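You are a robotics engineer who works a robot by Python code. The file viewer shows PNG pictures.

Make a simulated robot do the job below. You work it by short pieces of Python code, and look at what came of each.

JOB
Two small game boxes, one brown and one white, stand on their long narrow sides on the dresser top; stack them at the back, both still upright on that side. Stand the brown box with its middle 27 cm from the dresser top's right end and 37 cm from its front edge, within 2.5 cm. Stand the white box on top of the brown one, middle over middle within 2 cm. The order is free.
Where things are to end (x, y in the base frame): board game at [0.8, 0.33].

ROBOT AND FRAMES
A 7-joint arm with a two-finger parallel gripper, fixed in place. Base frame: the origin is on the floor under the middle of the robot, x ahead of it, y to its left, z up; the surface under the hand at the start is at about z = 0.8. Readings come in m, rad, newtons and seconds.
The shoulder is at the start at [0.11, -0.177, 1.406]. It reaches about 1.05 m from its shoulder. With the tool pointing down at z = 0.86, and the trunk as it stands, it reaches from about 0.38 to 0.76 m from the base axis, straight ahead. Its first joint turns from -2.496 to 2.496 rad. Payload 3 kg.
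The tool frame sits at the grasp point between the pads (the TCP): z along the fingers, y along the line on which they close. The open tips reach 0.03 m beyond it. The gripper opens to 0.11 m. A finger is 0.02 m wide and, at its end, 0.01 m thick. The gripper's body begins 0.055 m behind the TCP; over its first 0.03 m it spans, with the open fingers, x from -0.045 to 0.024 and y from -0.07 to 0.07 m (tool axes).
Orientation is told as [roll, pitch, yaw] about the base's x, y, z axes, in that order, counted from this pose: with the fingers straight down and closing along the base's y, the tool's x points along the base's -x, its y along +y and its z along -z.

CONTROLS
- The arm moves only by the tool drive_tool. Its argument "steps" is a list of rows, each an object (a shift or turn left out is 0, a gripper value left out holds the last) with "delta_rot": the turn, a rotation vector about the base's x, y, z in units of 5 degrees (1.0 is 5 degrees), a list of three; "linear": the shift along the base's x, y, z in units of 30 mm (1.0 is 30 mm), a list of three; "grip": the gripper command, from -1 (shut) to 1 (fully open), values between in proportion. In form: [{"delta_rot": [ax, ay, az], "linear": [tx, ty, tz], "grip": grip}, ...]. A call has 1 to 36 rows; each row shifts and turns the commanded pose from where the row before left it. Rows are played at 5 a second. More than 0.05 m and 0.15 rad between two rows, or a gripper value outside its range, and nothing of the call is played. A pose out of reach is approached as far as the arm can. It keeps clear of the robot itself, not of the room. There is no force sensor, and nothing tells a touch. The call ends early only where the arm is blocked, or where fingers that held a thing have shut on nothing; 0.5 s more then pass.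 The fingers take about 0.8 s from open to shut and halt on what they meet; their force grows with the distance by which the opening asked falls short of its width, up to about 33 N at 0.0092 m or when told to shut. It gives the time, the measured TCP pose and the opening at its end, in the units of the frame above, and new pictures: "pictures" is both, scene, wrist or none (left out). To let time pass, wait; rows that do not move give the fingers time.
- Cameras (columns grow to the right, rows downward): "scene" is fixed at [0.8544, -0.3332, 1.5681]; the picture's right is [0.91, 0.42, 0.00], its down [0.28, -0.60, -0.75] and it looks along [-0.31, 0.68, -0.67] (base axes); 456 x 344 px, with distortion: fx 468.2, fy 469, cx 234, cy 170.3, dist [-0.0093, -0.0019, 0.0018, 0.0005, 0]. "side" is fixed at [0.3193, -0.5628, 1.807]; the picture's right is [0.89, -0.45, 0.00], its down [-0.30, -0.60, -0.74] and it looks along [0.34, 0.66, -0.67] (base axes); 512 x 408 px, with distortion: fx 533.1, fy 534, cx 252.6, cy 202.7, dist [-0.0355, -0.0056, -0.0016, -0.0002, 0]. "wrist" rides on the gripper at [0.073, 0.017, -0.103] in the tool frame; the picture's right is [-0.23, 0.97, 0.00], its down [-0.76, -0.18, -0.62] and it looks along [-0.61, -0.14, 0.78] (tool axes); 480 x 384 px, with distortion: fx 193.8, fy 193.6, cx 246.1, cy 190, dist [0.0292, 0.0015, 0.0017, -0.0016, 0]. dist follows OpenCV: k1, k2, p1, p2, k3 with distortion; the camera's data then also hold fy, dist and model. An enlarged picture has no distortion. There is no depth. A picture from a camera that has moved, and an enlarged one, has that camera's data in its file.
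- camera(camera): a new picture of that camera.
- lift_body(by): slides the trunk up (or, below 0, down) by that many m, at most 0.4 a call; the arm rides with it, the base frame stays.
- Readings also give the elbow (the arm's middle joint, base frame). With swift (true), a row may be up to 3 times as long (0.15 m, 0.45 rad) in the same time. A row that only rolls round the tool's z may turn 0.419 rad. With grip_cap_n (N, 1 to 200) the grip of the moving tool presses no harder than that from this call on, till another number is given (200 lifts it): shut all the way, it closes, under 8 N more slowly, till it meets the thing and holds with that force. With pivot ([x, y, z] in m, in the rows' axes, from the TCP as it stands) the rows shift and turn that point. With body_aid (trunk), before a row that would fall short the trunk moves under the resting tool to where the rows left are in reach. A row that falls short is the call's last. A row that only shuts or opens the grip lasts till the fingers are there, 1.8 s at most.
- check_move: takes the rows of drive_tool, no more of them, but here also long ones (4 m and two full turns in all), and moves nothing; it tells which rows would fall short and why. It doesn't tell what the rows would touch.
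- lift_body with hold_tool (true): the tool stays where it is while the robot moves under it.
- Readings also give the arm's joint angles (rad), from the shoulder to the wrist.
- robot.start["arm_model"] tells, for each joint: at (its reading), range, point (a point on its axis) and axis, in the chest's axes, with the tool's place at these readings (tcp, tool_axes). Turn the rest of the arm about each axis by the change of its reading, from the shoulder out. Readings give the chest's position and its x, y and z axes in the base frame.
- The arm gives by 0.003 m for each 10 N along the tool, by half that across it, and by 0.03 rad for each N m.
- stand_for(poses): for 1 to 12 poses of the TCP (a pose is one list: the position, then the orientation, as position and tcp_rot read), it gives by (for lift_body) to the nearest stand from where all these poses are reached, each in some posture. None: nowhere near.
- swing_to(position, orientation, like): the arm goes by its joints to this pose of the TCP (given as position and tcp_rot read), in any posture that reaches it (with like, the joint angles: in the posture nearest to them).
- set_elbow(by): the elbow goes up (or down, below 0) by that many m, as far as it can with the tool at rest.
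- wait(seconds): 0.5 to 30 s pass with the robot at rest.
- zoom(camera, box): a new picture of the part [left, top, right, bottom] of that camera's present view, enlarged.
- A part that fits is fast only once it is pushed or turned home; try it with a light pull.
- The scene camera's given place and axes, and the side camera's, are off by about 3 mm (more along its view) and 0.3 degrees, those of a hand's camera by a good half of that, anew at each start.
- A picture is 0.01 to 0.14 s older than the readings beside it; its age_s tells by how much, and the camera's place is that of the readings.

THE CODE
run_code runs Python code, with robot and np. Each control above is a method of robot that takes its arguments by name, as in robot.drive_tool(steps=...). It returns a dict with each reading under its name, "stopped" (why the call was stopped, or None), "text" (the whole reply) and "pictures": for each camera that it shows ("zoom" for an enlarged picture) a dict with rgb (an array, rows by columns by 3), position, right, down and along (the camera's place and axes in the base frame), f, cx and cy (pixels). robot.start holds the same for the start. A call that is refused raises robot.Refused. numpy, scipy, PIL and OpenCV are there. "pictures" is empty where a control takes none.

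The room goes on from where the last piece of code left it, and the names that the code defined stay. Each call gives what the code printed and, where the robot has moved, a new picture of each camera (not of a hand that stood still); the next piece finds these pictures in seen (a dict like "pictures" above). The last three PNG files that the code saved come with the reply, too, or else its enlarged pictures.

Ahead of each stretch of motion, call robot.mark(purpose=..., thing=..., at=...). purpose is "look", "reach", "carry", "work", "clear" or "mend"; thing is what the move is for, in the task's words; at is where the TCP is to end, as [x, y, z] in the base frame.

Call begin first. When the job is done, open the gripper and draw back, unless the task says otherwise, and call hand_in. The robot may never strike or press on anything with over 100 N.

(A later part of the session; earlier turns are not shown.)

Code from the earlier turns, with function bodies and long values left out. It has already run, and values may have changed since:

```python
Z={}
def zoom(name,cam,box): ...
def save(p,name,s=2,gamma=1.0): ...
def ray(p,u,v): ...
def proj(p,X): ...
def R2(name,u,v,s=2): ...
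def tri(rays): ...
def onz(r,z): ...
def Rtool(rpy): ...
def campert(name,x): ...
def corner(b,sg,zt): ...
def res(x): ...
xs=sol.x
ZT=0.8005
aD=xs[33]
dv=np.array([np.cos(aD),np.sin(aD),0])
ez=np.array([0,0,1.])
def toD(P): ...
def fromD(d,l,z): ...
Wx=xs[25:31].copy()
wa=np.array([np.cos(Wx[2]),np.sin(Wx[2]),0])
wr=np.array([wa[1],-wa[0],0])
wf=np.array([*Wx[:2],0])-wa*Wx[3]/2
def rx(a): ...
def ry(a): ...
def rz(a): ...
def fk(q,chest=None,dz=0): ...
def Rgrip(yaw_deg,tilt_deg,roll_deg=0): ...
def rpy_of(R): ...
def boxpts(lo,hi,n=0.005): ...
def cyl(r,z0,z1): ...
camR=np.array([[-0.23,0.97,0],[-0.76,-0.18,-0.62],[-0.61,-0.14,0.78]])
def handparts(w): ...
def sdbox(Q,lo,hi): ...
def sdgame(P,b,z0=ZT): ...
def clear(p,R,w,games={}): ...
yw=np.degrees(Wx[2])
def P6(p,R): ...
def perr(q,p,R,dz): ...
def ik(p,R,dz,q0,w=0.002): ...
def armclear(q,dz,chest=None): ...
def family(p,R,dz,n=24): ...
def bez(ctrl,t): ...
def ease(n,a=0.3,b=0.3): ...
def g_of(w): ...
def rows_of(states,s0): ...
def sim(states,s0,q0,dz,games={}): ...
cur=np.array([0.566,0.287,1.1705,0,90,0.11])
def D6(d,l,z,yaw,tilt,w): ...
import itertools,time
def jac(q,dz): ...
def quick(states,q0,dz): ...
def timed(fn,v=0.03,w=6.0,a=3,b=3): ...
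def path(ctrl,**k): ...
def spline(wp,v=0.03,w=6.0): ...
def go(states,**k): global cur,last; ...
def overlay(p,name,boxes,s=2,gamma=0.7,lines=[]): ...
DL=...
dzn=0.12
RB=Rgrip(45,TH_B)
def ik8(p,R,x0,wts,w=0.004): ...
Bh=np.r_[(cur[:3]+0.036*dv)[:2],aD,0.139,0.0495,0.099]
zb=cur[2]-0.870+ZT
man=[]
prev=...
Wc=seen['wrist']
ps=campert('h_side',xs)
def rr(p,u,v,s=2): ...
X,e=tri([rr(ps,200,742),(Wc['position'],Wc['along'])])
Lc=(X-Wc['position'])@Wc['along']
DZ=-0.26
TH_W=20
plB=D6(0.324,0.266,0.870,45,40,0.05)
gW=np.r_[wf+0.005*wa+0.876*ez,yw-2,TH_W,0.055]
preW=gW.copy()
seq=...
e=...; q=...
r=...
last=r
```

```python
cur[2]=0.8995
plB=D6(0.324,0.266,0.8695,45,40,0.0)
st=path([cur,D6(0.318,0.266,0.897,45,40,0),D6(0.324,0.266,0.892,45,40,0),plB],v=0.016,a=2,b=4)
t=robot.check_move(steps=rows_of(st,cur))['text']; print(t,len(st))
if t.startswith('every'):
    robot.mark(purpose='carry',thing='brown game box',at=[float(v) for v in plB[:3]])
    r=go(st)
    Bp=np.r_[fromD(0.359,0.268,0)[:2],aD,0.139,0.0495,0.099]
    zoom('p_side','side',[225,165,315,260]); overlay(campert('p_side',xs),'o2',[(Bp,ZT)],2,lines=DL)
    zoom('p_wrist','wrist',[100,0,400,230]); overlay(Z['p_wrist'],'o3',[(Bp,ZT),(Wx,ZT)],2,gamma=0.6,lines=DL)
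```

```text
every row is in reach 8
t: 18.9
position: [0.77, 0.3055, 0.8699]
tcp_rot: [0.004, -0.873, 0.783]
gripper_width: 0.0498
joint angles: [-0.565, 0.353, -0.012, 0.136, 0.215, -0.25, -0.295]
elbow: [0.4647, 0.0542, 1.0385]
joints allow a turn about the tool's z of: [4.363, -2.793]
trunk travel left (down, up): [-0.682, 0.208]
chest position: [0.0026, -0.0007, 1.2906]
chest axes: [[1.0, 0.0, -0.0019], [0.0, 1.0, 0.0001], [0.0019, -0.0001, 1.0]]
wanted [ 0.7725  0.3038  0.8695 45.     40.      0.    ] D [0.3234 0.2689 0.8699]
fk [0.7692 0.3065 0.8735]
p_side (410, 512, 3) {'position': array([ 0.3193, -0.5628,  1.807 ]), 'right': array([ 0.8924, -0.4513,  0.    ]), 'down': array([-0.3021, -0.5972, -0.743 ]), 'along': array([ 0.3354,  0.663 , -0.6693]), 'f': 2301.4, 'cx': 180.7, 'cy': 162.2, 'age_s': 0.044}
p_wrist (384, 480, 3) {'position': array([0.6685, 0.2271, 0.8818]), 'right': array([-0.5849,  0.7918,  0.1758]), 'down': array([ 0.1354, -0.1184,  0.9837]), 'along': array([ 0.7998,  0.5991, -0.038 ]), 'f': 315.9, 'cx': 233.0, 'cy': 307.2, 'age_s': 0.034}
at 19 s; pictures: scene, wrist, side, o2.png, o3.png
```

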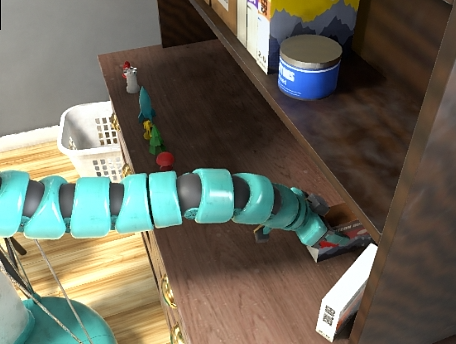

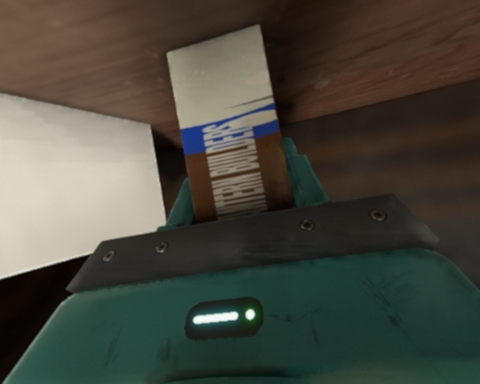

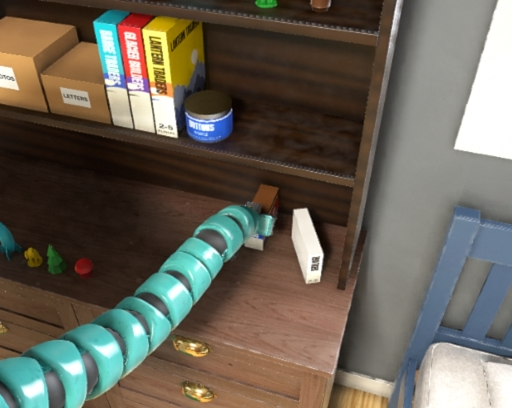

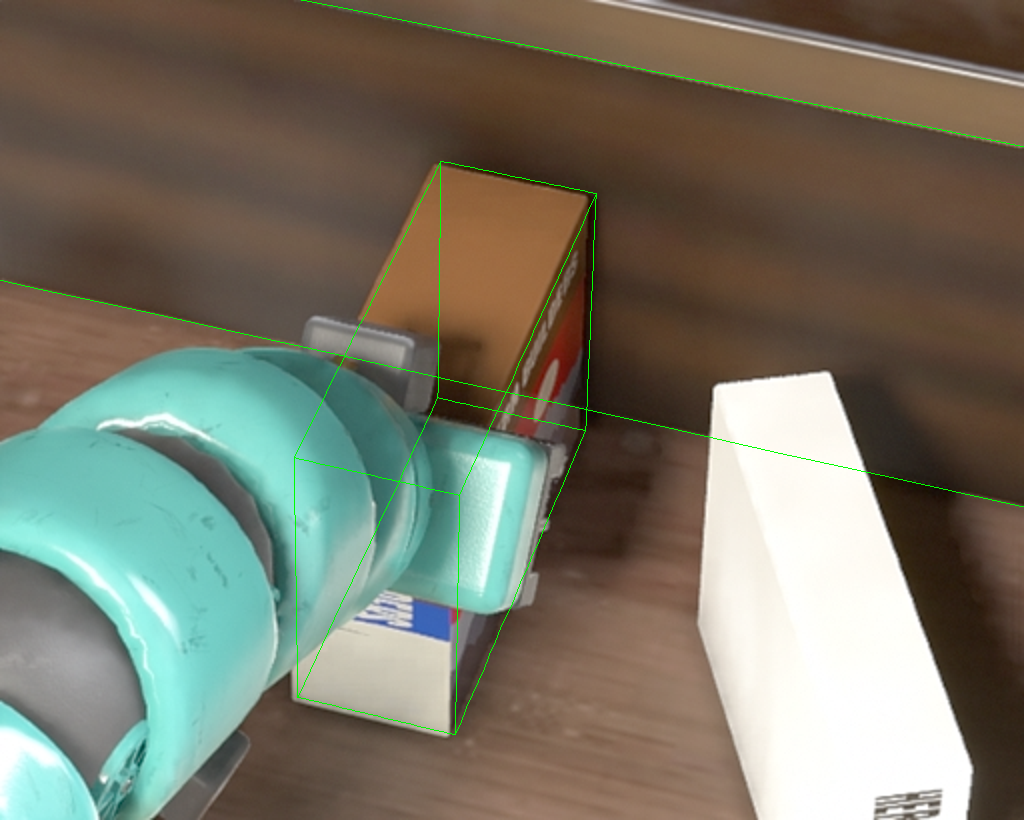

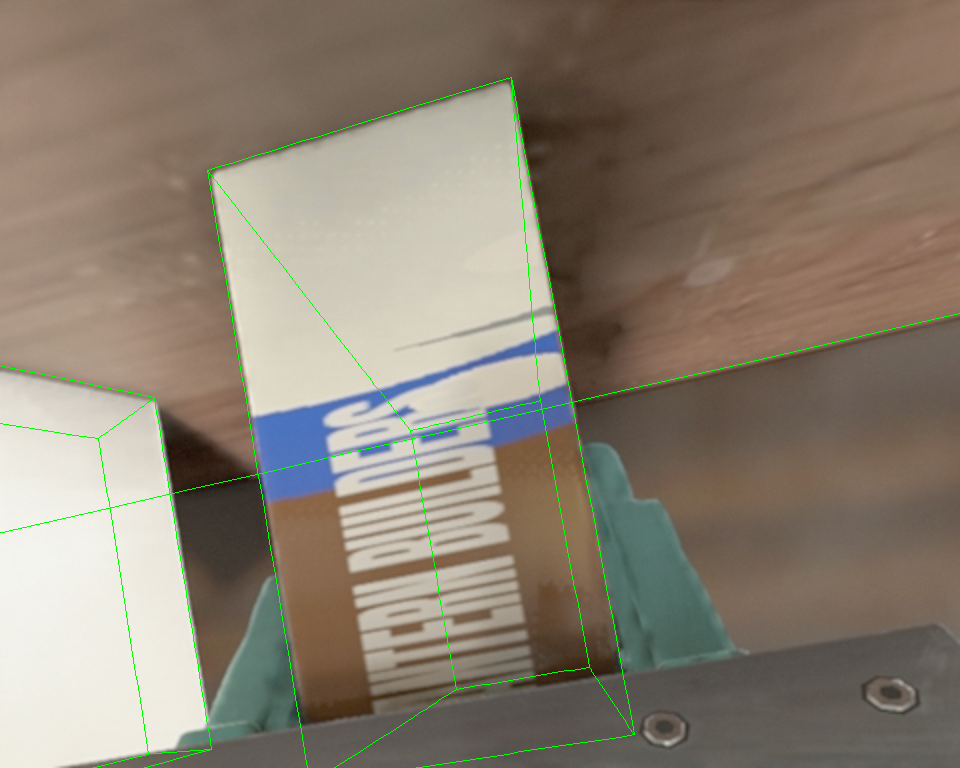

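```python
Bp=np.r_[fromD(0.358,0.269,0)[:2],aD,0.139,0.0495,0.099]
G={'brown':(Bp,ZT),'white':(Wx,ZT)}
s0=cur.copy(); s0[5]=0.074
st=[s0]+path([s0,D6(.265,.268,.895,45,38,.074),D6(.215,.262,.905,47,33,.07),D6(.185,.20,.90,54,27,.06)],v=0.027,a=2,b=3)
q=sim(st,cur,last['joint angles'],-0.03,G)
```

```text
[0.324 0.266 0.87 ] [45. 40.] step 0.000 0.000 [-0.56  0.36 -0.01  0.13  0.22 -0.24 -0.31] e0.0000 {'brown': (0.0085, 'body'), 'brown_f': (0.0092, 'fl'), 'white_f': (0.0274, 'fr')} {}
[0.318 0.266 0.872] [45.  39.8] step 0.006 0.004 [-0.56  0.34 -0.01  0.15  0.21 -0.26 -0.3 ] e0.0000 {'brown': (0.0146, 'body'), 'brown_f': (0.0094, 'fl'), 'white_f': (0.0286, 'fr')} {}
[0.301 0.266 0.879] [45.1 39.1] step 0.018 0.013 [-0.55  0.31 -0.01  0.21  0.2  -0.3  -0.28] e0.0000 {'brown': (0.032, 'body'), 'brown_f': (0.0094, 'fl'), 'white_f': (0.0362, 'fr')} {}
[0.279 0.265 0.887] [45.5 37.8] step 0.024 0.023 [-0.54  0.27 -0.01  0.27  0.22 -0.33 -0.28] e0.0000 {'brown_f': (0.0078, 'fl')} {}
[0.256 0.261 0.893] [46.2 36.1] step 0.024 0.031 [-0.52  0.24 -0.01  0.31  0.25 -0.35 -0.3 ] e0.0000 {'brown_f': (0.0044, 'fl')} {}
[0.235 0.253 0.898] [47.4 34.2] step 0.023 0.040 [-0.49  0.21 -0.01  0.35  0.3  -0.36 -0.34] e0.0000 {'brown_f': (0.0236, 'fl')} {}
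[0.217 0.242 0.9  ] [49.  32.1] step 0.022 0.046 [-0.44  0.19 -0.    0.37  0.38 -0.37 -0.41] e0.0000 {} {}
[0.202 0.227 0.901] [50.9 30. ] step 0.021 0.049 [-0.39  0.18 -0.    0.38  0.48 -0.37 -0.5 ] e0.0000 {} {}
[0.192 0.212 0.901] [52.6 28.3] step 0.018 0.042 [-0.34  0.17 -0.    0.38  0.57 -0.37 -0.58] e0.0000 {} {}
[0.187 0.203 0.9  ] [53.6 27.3] step 0.011 0.025 [-0.3   0.17 -0.    0.37  0.63 -0.37 -0.64] e0.0000 {} {}
[0.185 0.2   0.9  ] [54. 27.] step 0.004 0.008 [-0.29  0.17 -0.    0.37  0.65 -0.37 -0.66] e0.0000 {'white_f': (0.0389, 'fr')} {}
every row is in reach
at 19 s; pictures: scene, wrist, side
```

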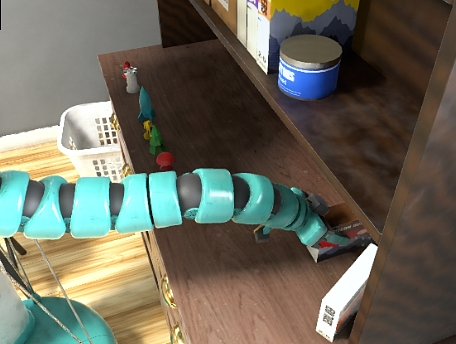

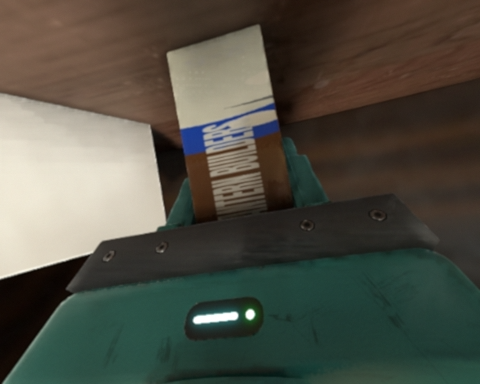

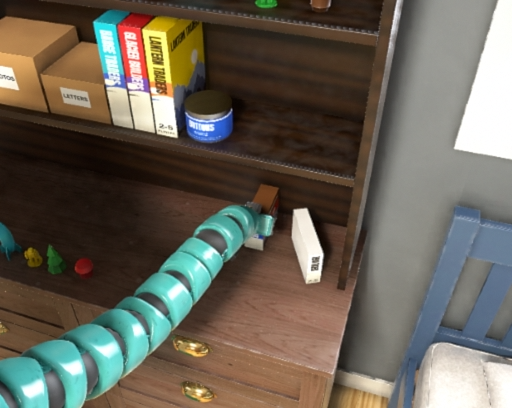

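```python
s0=cur.copy(); s0[5]=0.078
wp=np.array([s0,D6(.285,.267,.885,45,39,.078),D6(.245,.267,.899,45,36,.078),D6(.205,.245,.905,49,31,.07),D6(.172,.18,.90,56,26,.06)])
st=[s0]+timed(spline(wp),v=0.027,a=2,b=3)
print([min(v[0] for k,v in clear(s[:3],Rgrip(s[3],s[4]),s[5],G).items()) for s in st])
t=robot.check_move(steps=rows_of(st,cur))['text']; print(t,len(st))
if t.startswith('every'):
    robot.mark(purpose='clear',thing='brown game box',at=[float(v) for v in st[-1][:3]])
    r=go(st)
    if r['stopped'] is None:
        robot.mark(purpose='reach',thing='white game box',at=[float(v) for v in wf+0.005*wa+0.882*ez])
        last=robot.lift_body(by=-0.23,hold_tool=True); print(last['text'])
```

```text
[0.0085, 0.0115, 0.012, 0.0128, 0.0151, 0.0291, 0.0484, 0.0597, 0.0498, 0.0385, 0.0306, 0.0278]
every row is in reach 12
t: 22.0
position: [0.723, 0.1365, 0.9002]
tcp_rot: [-0.001, -1.115, 0.976]
gripper_width: 0.0607
joint angles: [-0.246, 0.171, 0.012, 0.374, 0.745, -0.379, -0.735]
elbow: [0.4082, -0.109, 0.9385]
joints allow a turn about the tool's z of: [4.189, -2.269]
trunk travel left (down, up): [-0.682, 0.208]
chest position: [0.0023, -0.0022, 1.2903]
chest axes: [[1.0, 0.0001, -0.0018], [-0.0001, 1.0, 0.0009], [0.0018, -0.0009, 1.0]]
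wanted [ 0.7258  0.1355  0.9    56.     26.      0.06  ] D [0.1707 0.1827 0.9002]
fk [0.721  0.1355 0.9023]
t: 25.9
position: [0.7227, 0.1358, 0.9006]
tcp_rot: [-0.001, -1.116, 0.975]
gripper_width: 0.0607
joint angles: [-0.211, 0.272, -0.003, 0.457, 0.663, -0.55, -0.34]
elbow: [0.473, -0.0972, 0.8369]
trunk travel left (down, up): [-0.452, 0.438]
chest position: [0.0019, -0.0016, 1.0607]
chest axes: [[1.0, 0.0, -0.0019], [0.0, 1.0, 0.0008], [0.0019, -0.0008, 1.0]]
at 26 s; pictures: scene, wrist, side
```

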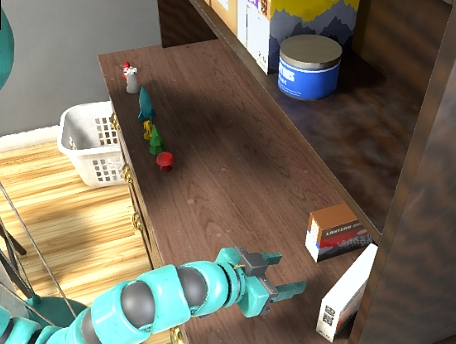

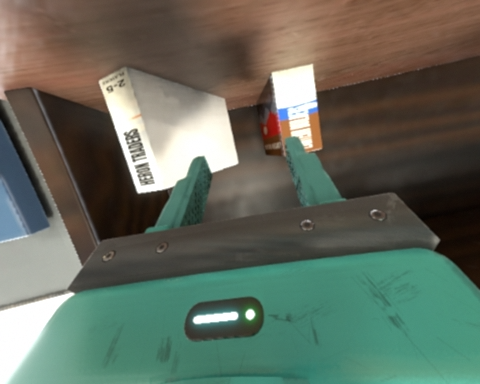

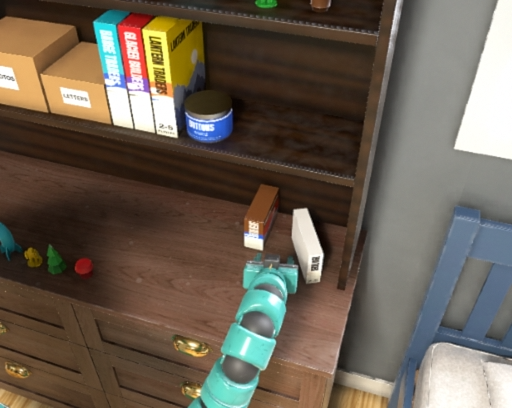

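```python
zoom('q_side','side',[230,175,360,300]); overlay(campert('q_side',xs),'o1',[(Bp,ZT),(Wx,ZT)],3,lines=DL)
zoom('q_scene','scene',[295,190,385,270]); overlay(campert('q_scene',xs),'o2',[(Bp,ZT)],2,lines=DL)
zoom('q_wrist','wrist',[0,40,340,250]); overlay(Z['q_wrist'],'o3',[(Bp,ZT),(Wx,ZT)],3,gamma=0.6,lines=DL)
print(armclear(np.array(last['joint angles']),0,last['chest position']))
print(toD(fk(last['joint angles'],chest=last['chest position'])[0]))
```

```text
q_side (410, 512, 3) {'position': array([ 0.3193, -0.5628,  1.807 ]), 'right': array([ 0.8924, -0.4513,  0.    ]), 'down': array([-0.3021, -0.5972, -0.743 ]), 'along': array([ 0.3354,  0.663 , -0.6693]), 'f': 1743.7, 'cx': 116.7, 'cy': 90.5, 'age_s': 0.054}
q_scene (347, 456, 3) {'position': array([ 0.8544, -0.3332,  1.5681]), 'right': array([0.9091, 0.4167, 0.    ]), 'down': array([ 0.2771, -0.6046, -0.7468]), 'along': array([-0.3112,  0.6788, -0.6651]), 'f': 2033.4, 'cx': -232.6, 'cy': -85.0, 'age_s': 0.074}
q_wrist (384, 480, 3) {'position': array([0.6385, 0.0416, 0.881 ]), 'right': array([-0.7484,  0.631 ,  0.204 ]), 'down': array([ 0.0219, -0.284 ,  0.9586]), 'along': array([0.6629, 0.7219, 0.1987]), 'f': 284.2, 'cx': 342.9, 'cy': 256.4, 'age_s': 0.044}
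{'panel': 0.167, 'shelf': 0.191, 'top': 0.114}
[[-0.4861  0.3937  1.1458]
 [-0.4862  0.3938  1.0611]
 [-0.4716  0.3843  0.9982]
 [-0.4433  0.366   0.9422]
 [-0.4034  0.3403  0.8974]
 [-0.3635  0.3147  0.8526]
 [-0.3234  0.2892  0.8078]
 [-0.2708  0.2556  0.7885]
 [-0.2165  0.2208  0.7987]
 [-0.1717  0.1919  0.8364]
 [-0.1455  0.1748  0.8937]
 [-0.1218  0.1593  0.9455]
 [-0.0682  0.1498  0.9815]
 [-0.0031  0.1505  0.9857]
 [ 0.0498  0.1605  0.9592]
 [ 0.1687  0.183   0.8993]]
at 26 s; pictures: o1.png, o2.png, o3.png
```

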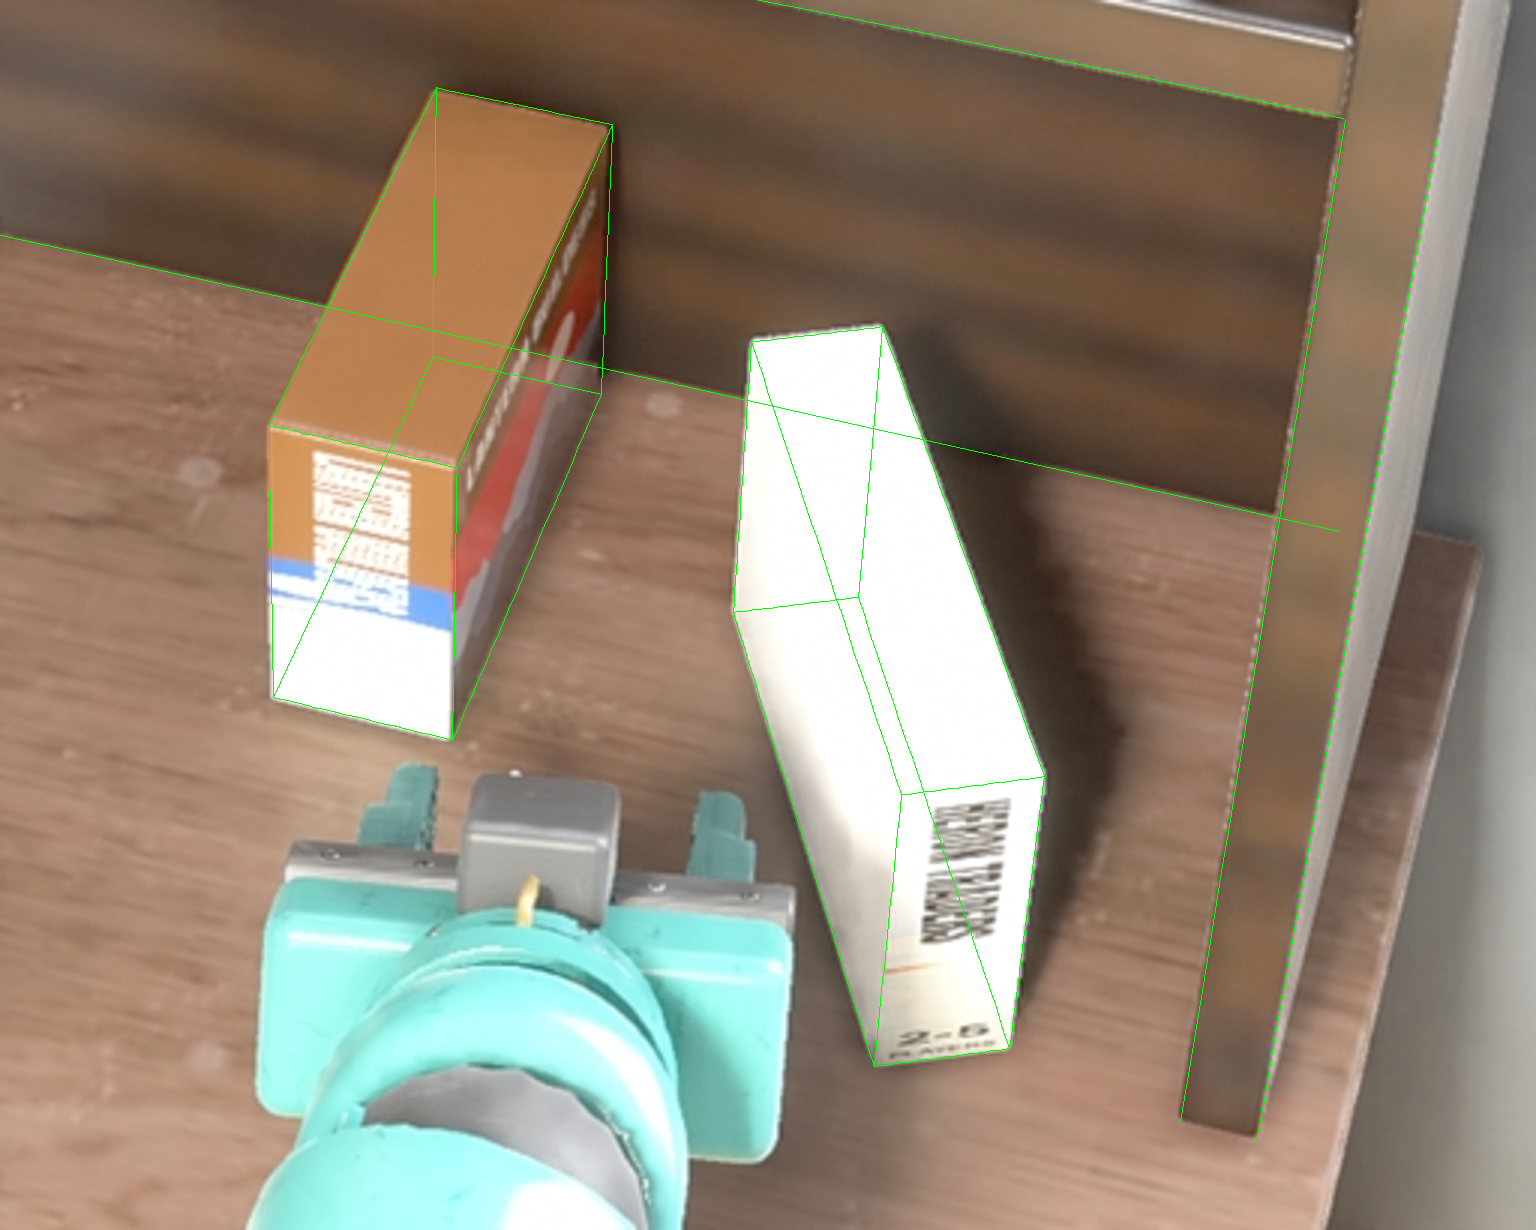

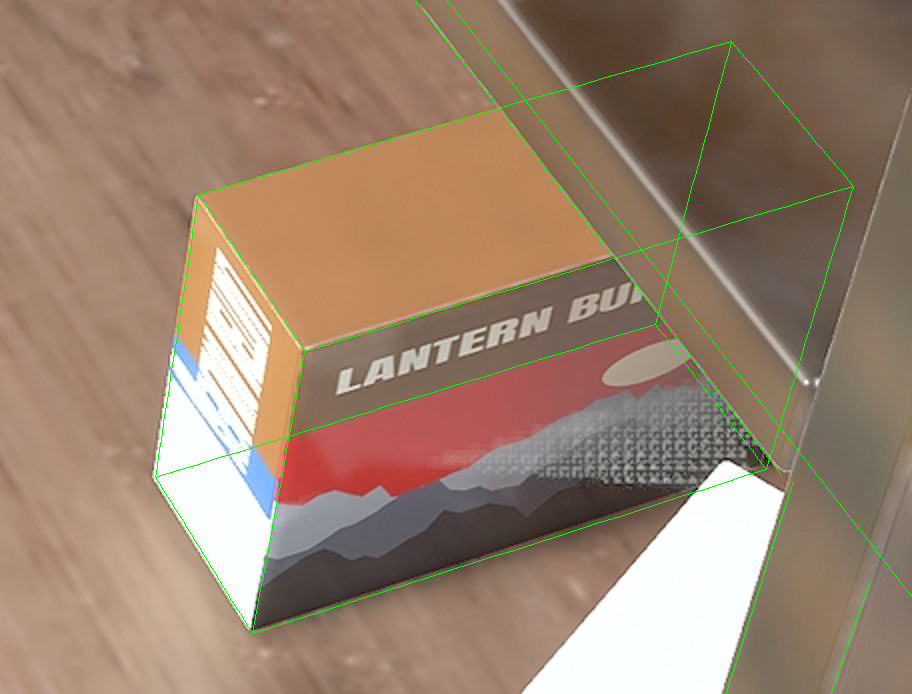

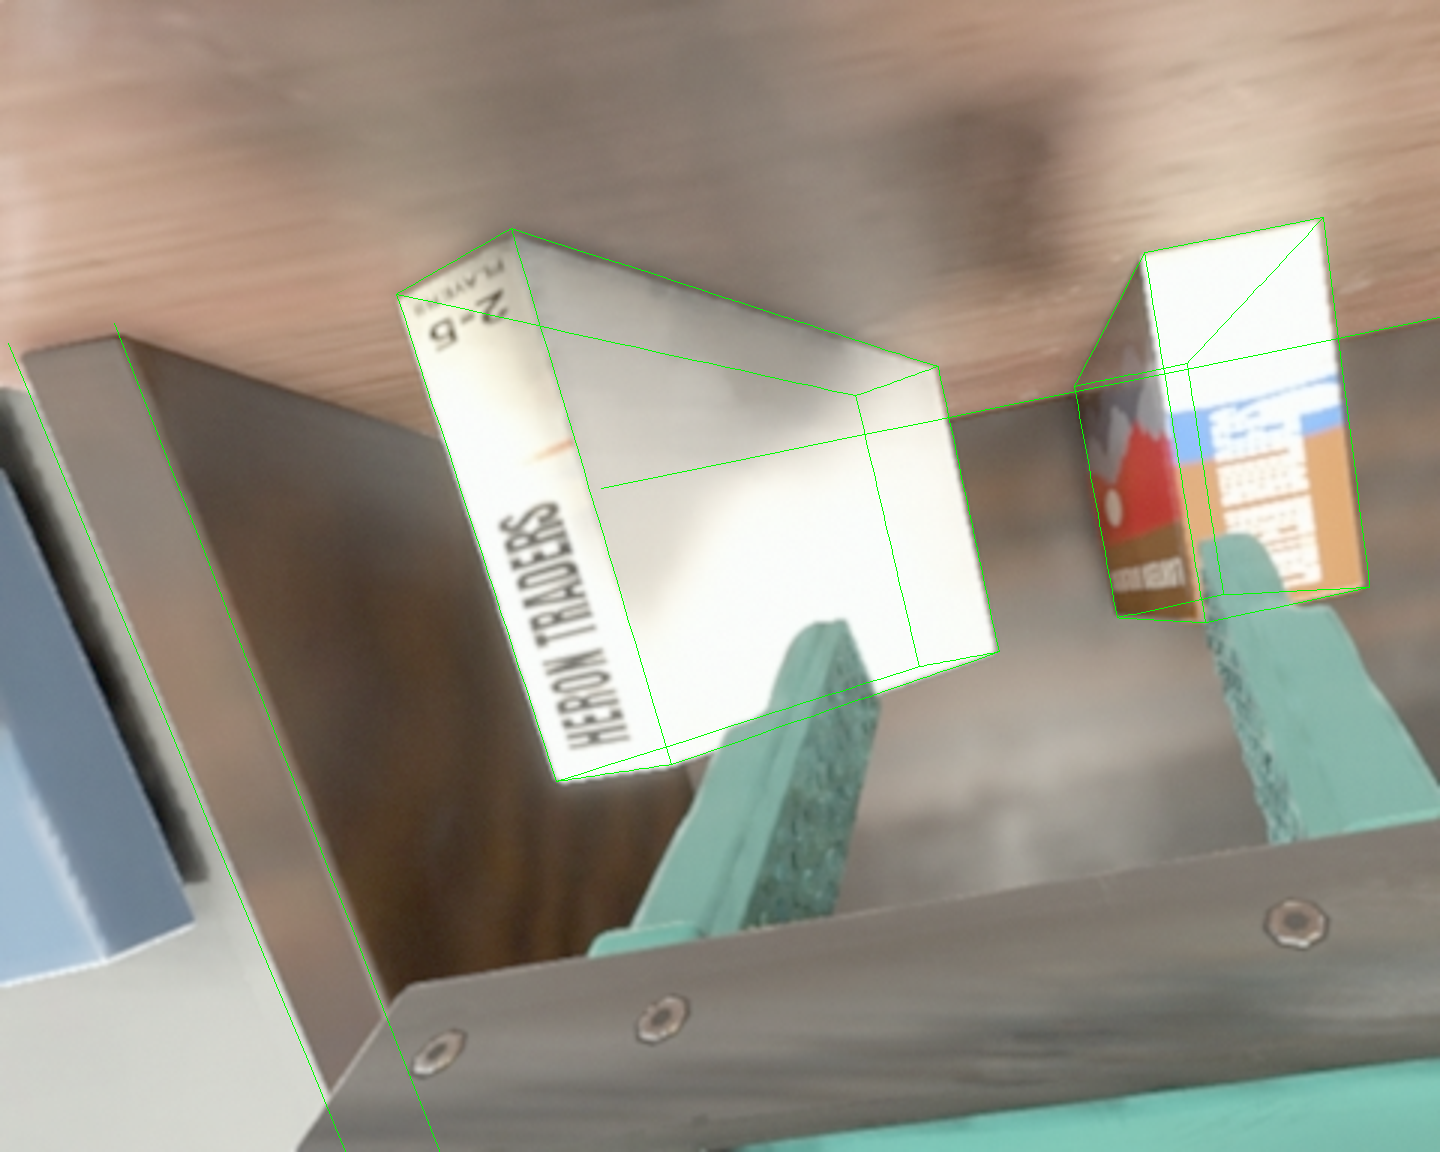

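```python
cur[:3]=[0.7232,0.1363,0.9004]
_hp=handparts
def handparts(w):
    h=_hp(w); h['cam']=boxpts([-.018,-.028,-.0125],[.018,.028,0.002])@camR+np.array([.073,.017,-.103]); return h
TH_W=20.5
gW=np.r_[wf+0.005*wa+0.881*ez,yw-2.5,TH_W,0.054]
preW=gW.copy(); preW[:3]-=0.047*wa
wp=np.array([cur,D6(.162,.125,.889,63,22.5,.057),D6(.168,.088,.883,68.5,21,.055),preW])
st=timed(spline(wp),v=0.026,a=2,b=3)
ext=path([preW,gW],v=0.014,a=2,b=3)
q=sim(st+ext,cur,last['joint angles'],-0.26,G)
```

```text
[0.169 0.177 0.899] [56.6 25.6] step 0.006 0.012 [-0.19  0.27 -0.01  0.45  0.69 -0.55 -0.36] e0.0000 {'white_f': (0.027, 'fr')} {}
[0.165 0.161 0.896] [58.3 24.6] step 0.017 0.036 [-0.14  0.28 -0.01  0.44  0.75 -0.54 -0.43] e0.0000 {'top': (0.0387, 'cam'), 'white_f': (0.0161, 'fr')} {}
[0.162 0.14  0.892] [61.  23.3] step 0.022 0.051 [-0.08  0.28 -0.02  0.41  0.83 -0.53 -0.52] e0.0000 {'top': (0.0317, 'cam'), 'white_f': (0.0129, 'fr')} {}
[0.162 0.119 0.888] [63.8 22.2] step 0.021 0.053 [-0.02  0.3  -0.03  0.38  0.9  -0.52 -0.63] e0.0000 {'top': (0.0254, 'cam'), 'white_f': (0.0183, 'fr')} {}
[0.163 0.098 0.885] [66.8 21.4] step 0.021 0.055 [ 0.03  0.32 -0.04  0.34  0.97 -0.52 -0.74] e0.0000 {'panel': (0.036, 'fr'), 'top': (0.0204, 'cam'), 'white_f': (0.0255, 'fr')} {}
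[0.173 0.084 0.882] [69.1 20.8] step 0.018 0.042 [ 0.05  0.34 -0.04  0.3   1.02 -0.51 -0.85] e0.0000 {'panel': (0.0206, 'fr'), 'top': (0.0166, 'cam'), 'white_f': (0.022, 'fr')} {}
[0.184 0.079 0.881] [70.  20.6] step 0.012 0.016 [ 0.05  0.36 -0.04  0.27  1.03 -0.5  -0.91] e0.0000 {'panel': (0.0123, 'fr'), 'top': (0.015, 'cam'), 'white_f': (0.0161, 'fl')} {}
[0.187 0.078 0.881] [70.3 20.5] step 0.004 0.004 [ 0.04  0.36 -0.04  0.26  1.04 -0.49 -0.93] e0.0000 {'panel': (0.0098, 'fr'), 'top': (0.0146, 'cam'), 'white_f': (0.0122, 'fl')} {}
[0.19  0.08  0.881] [70.3 20.5] step 0.003 0.000 [ 0.04  0.37 -0.04  0.26  1.03 -0.49 -0.93] e0.0000 {'panel': (0.0099, 'fr'), 'top': (0.0146, 'cam'), 'white_f': (0.0101, 'fl')} {}
[0.199 0.084 0.881] [70.3 20.5] step 0.010 0.000 [ 0.02  0.37 -0.04  0.25  1.03 -0.49 -0.93] e0.0000 {'panel': (0.0103, 'fr'), 'top': (0.0146, 'cam'), 'white_f': (0.0084, 'fl')} {}
[0.211 0.091 0.881] [70.3 20.5] step 0.013 0.000 [ 0.    0.38 -0.04  0.24  1.02 -0.48 -0.94] e0.0000 {'panel': (0.0109, 'fr'), 'top': (0.0146, 'cam'), 'white_f': (0.0084, 'fl')} {}
[0.221 0.096 0.881] [70.3 20.5] step 0.011 0.000 [-0.01  0.38 -0.04  0.23  1.01 -0.47 -0.95] e0.0000 {'panel': (0.0114, 'fr'), 'top': (0.0146, 'cam'), 'white_f': (0.0084, 'fl')} {}
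[0.227 0.099 0.881] [70.3 20.5] step 0.007 0.000 [-0.02  0.39 -0.04  0.22  1.01 -0.46 -0.96] e0.0000 {'panel': (0.0117, 'fr'), 'top': (0.0146, 'cam'), 'white_f': (0.0084, 'fl')} {}
[0.229 0.1   0.881] [70.3 20.5] step 0.002 0.000 [-0.03  0.39 -0.04  0.22  1.01 -0.46 -0.96] e0.0000 {'panel': (0.0098, 'body'), 'top': (0.0146, 'cam'), 'white_f': (0.0084, 'fl')} {}
every row is in reach
at 26 s; pictures: scene, wrist, side
```

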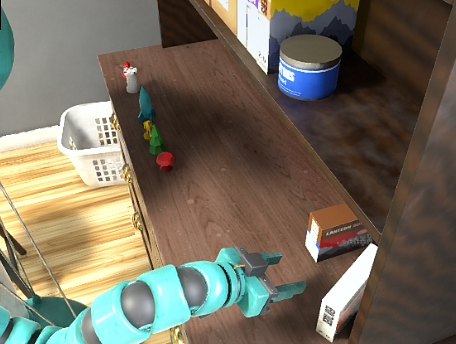

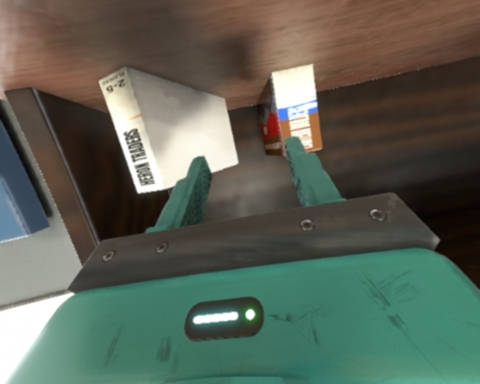

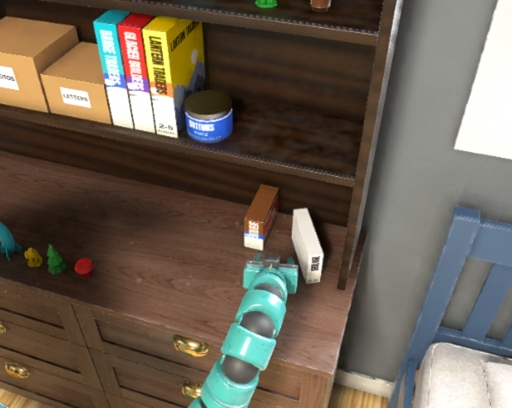

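```python
preW=gW.copy(); preW[:3]-=0.053*wa
wp=np.array([cur,D6(.156,.128,.890,63,22.5,.057),D6(.162,.088,.884,68.5,21,.055),preW])
st=timed(spline(wp),v=0.026,a=2,b=3)
robot.mark(purpose='reach',thing='white game box',at=[float(v) for v in gW[:3]])
r=go(st)
def handlines(p,R,w):
    L=[]
    for lo,hi in [([-.024,-.055,-.106],[.024,.055,-.055]),([-.01,w/2,-.055],[.01,w/2+.01,.03]),([-.01,-w/2-.01,-.055],[.01,-w/2,.03])]:
        cs=list(itertools.product(*zip(lo,hi)))
        for a,b in itertools.combinations(cs,2):
            if sum(x!=y for x,y in zip(a,b))==1: L.append((p+R@np.array(a),p+R@np.array(b)))
    return L
HL=handlines(np.array(r['position']),Rtool(r['tcp_rot']),r['gripper_width'])
zoom('r_side','side',[260,215,380,335]); overlay(campert('r_side',xs),'o1',[(Wx,ZT)],2,lines=DL+HL)
zoom('r_wrist','wrist',[60,0,400,260]); overlay(Z['r_wrist'],'o3',[(Bp,ZT),(Wx,ZT)],2,gamma=0.7,lines=DL+HL)
P=np.array(r['position']); print('s,w',(P-wf)@wa,(P-wf)@wr)
```

```text
t: 28.0
position: [0.8072, 0.0688, 0.8799]
tcp_rot: [0.017, -1.216, 1.212]
gripper_width: 0.0548
joint angles: [0.079, 0.36, -0.063, 0.265, 1.019, -0.499, -0.918]
elbow: [0.5374, -0.1769, 0.8687]
joints allow a turn about the tool's z of: [4.712, -2.094]
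trunk travel left (down, up): [-0.452, 0.438]
chest position: [0.0023, -0.002, 1.0607]
chest axes: [[1.0, -0.0001, -0.0023], [0.0001, 1.0, 0.0012], [0.0023, -0.0012, 1.0]]
wanted [ 0.807   0.0688  0.881  70.2882 20.5     0.054 ] D [0.1823 0.0753 0.8799]
fk [0.8052 0.0673 0.8815]
r_side (410, 512, 3) {'position': array([ 0.3193, -0.5628,  1.807 ]), 'right': array([ 0.8924, -0.4513,  0.    ]), 'down': array([-0.3021, -0.5972, -0.743 ]), 'along': array([ 0.3354,  0.663 , -0.6693]), 'f': 1810.0, 'cx': 25.9, 'cy': -41.7, 'age_s': 0.105}
r_wrist (384, 480, 3) {'position': array([ 0.748 , -0.0419,  0.8495]), 'right': array([-0.8886,  0.4037,  0.218 ]), 'down': array([ 0.064 , -0.3617,  0.9301]), 'along': array([0.4543, 0.8404, 0.2956]), 'f': 280.5, 'cx': 260.8, 'cy': 272.7, 'age_s': 0.028}
s,w -0.047906522278258735 0.00021746298989547052
at 28 s; pictures: scene, wrist, side, o1.png, o3.png
```

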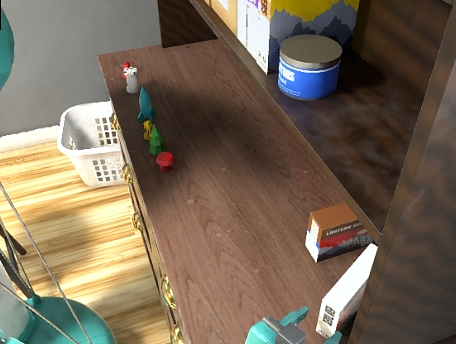

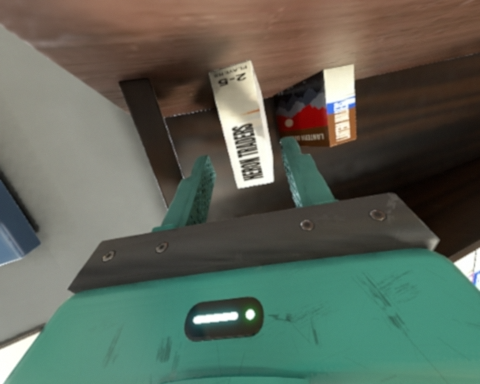

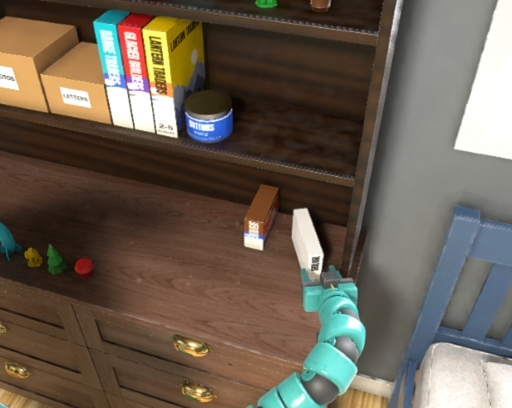

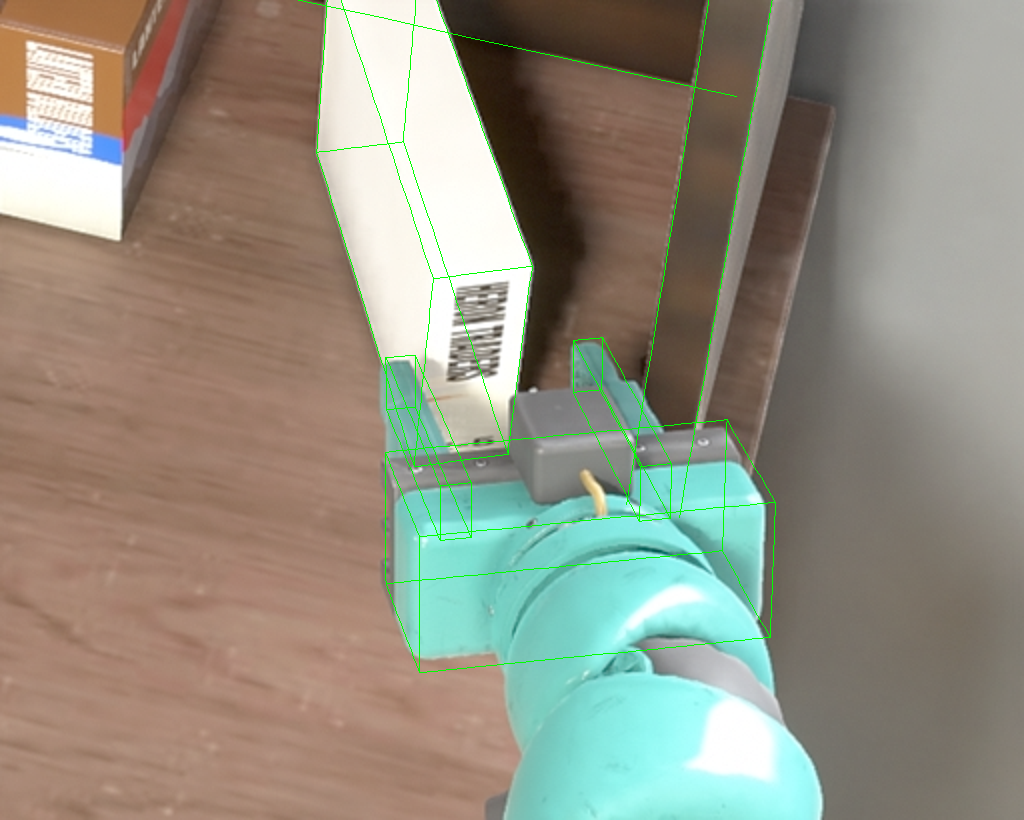

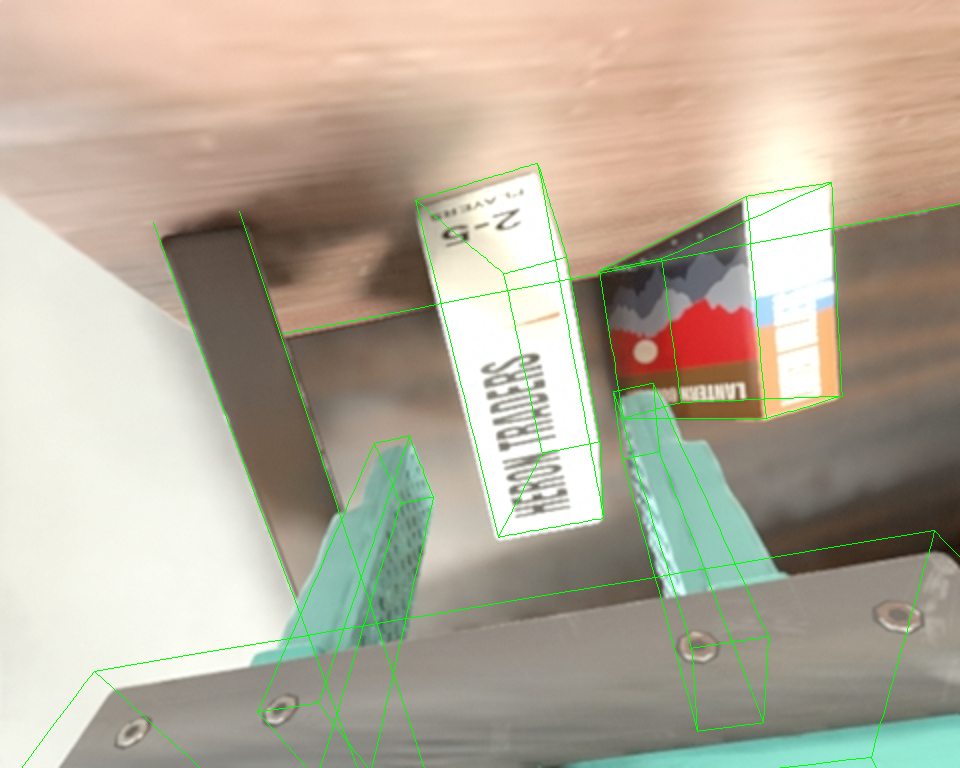

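```python
gW[:3]+=0.001*wa
ext=path([cur,gW],v=0.014,a=2,b=3)
s=gW.copy(); s[5]=0
r=go(ext+[s])
gWread=r
HL=handlines(np.array(r['position']),Rtool(r['tcp_rot']),r['gripper_width'])
zoom('r_side','side',[260,195,380,315]); overlay(campert('r_side',xs),'o1',[(Wx,ZT)],2,lines=DL+HL)
zoom('r_wrist','wrist',[60,0,400,260]); overlay(Z['r_wrist'],'o3',[(Bp,ZT),(Wx,ZT)],2,gamma=0.7,lines=DL+HL)
P=np.array(r['position']); print('s,w',(P-wf)@wa,(P-wf)@wr); print(Rtool(r['tcp_rot']))
```

```text
t: 30.6
position: [0.8239, 0.118, 0.8814]
tcp_rot: [0.01, -1.209, 1.217]
gripper_width: 0.0342
joint angles: [0.023, 0.391, -0.084, 0.215, 0.969, -0.457, -0.965]
elbow: [0.5505, -0.1409, 0.8852]
joints allow a turn about the tool's z of: [4.712, -1.92]
trunk travel left (down, up): [-0.452, 0.438]
chest position: [0.0025, -0.0006, 1.061]
chest axes: [[1.0, 0.0, -0.0024], [0.0, 1.0, 0.001], [0.0024, -0.001, 1.0]]
wanted [ 0.8229  0.1204  0.881  70.2882 20.5     0.    ] D [0.2289 0.0982 0.8814]
fk [0.8218 0.1206 0.8801]
r_side (410, 512, 3) {'position': array([ 0.3193, -0.5628,  1.807 ]), 'right': array([ 0.8924, -0.4513,  0.    ]), 'down': array([-0.3021, -0.5972, -0.743 ]), 'along': array([ 0.3354,  0.663 , -0.6693]), 'f': 1813.8, 'cx': 25.6, 'cy': 26.0, 'age_s': 0.094}
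r_wrist (384, 480, 3) {'position': array([0.7651, 0.0089, 0.8493]), 'right': array([-0.8891,  0.403 ,  0.2169]), 'down': array([ 0.0651, -0.3579,  0.9315]), 'along': array([0.453 , 0.8422, 0.292 ]), 'f': 280.5, 'cx': 260.8, 'cy': 272.7, 'age_s': 0.05}
s,w 0.0040317863920901345 0.001611052765819846
[[-0.1226 -0.9413  0.3146]
 [-0.332   0.3377  0.8808]
 [-0.9353  0.0035 -0.3539]]
at 31 s; pictures: scene, wrist, side, o1.png, o3.png
```

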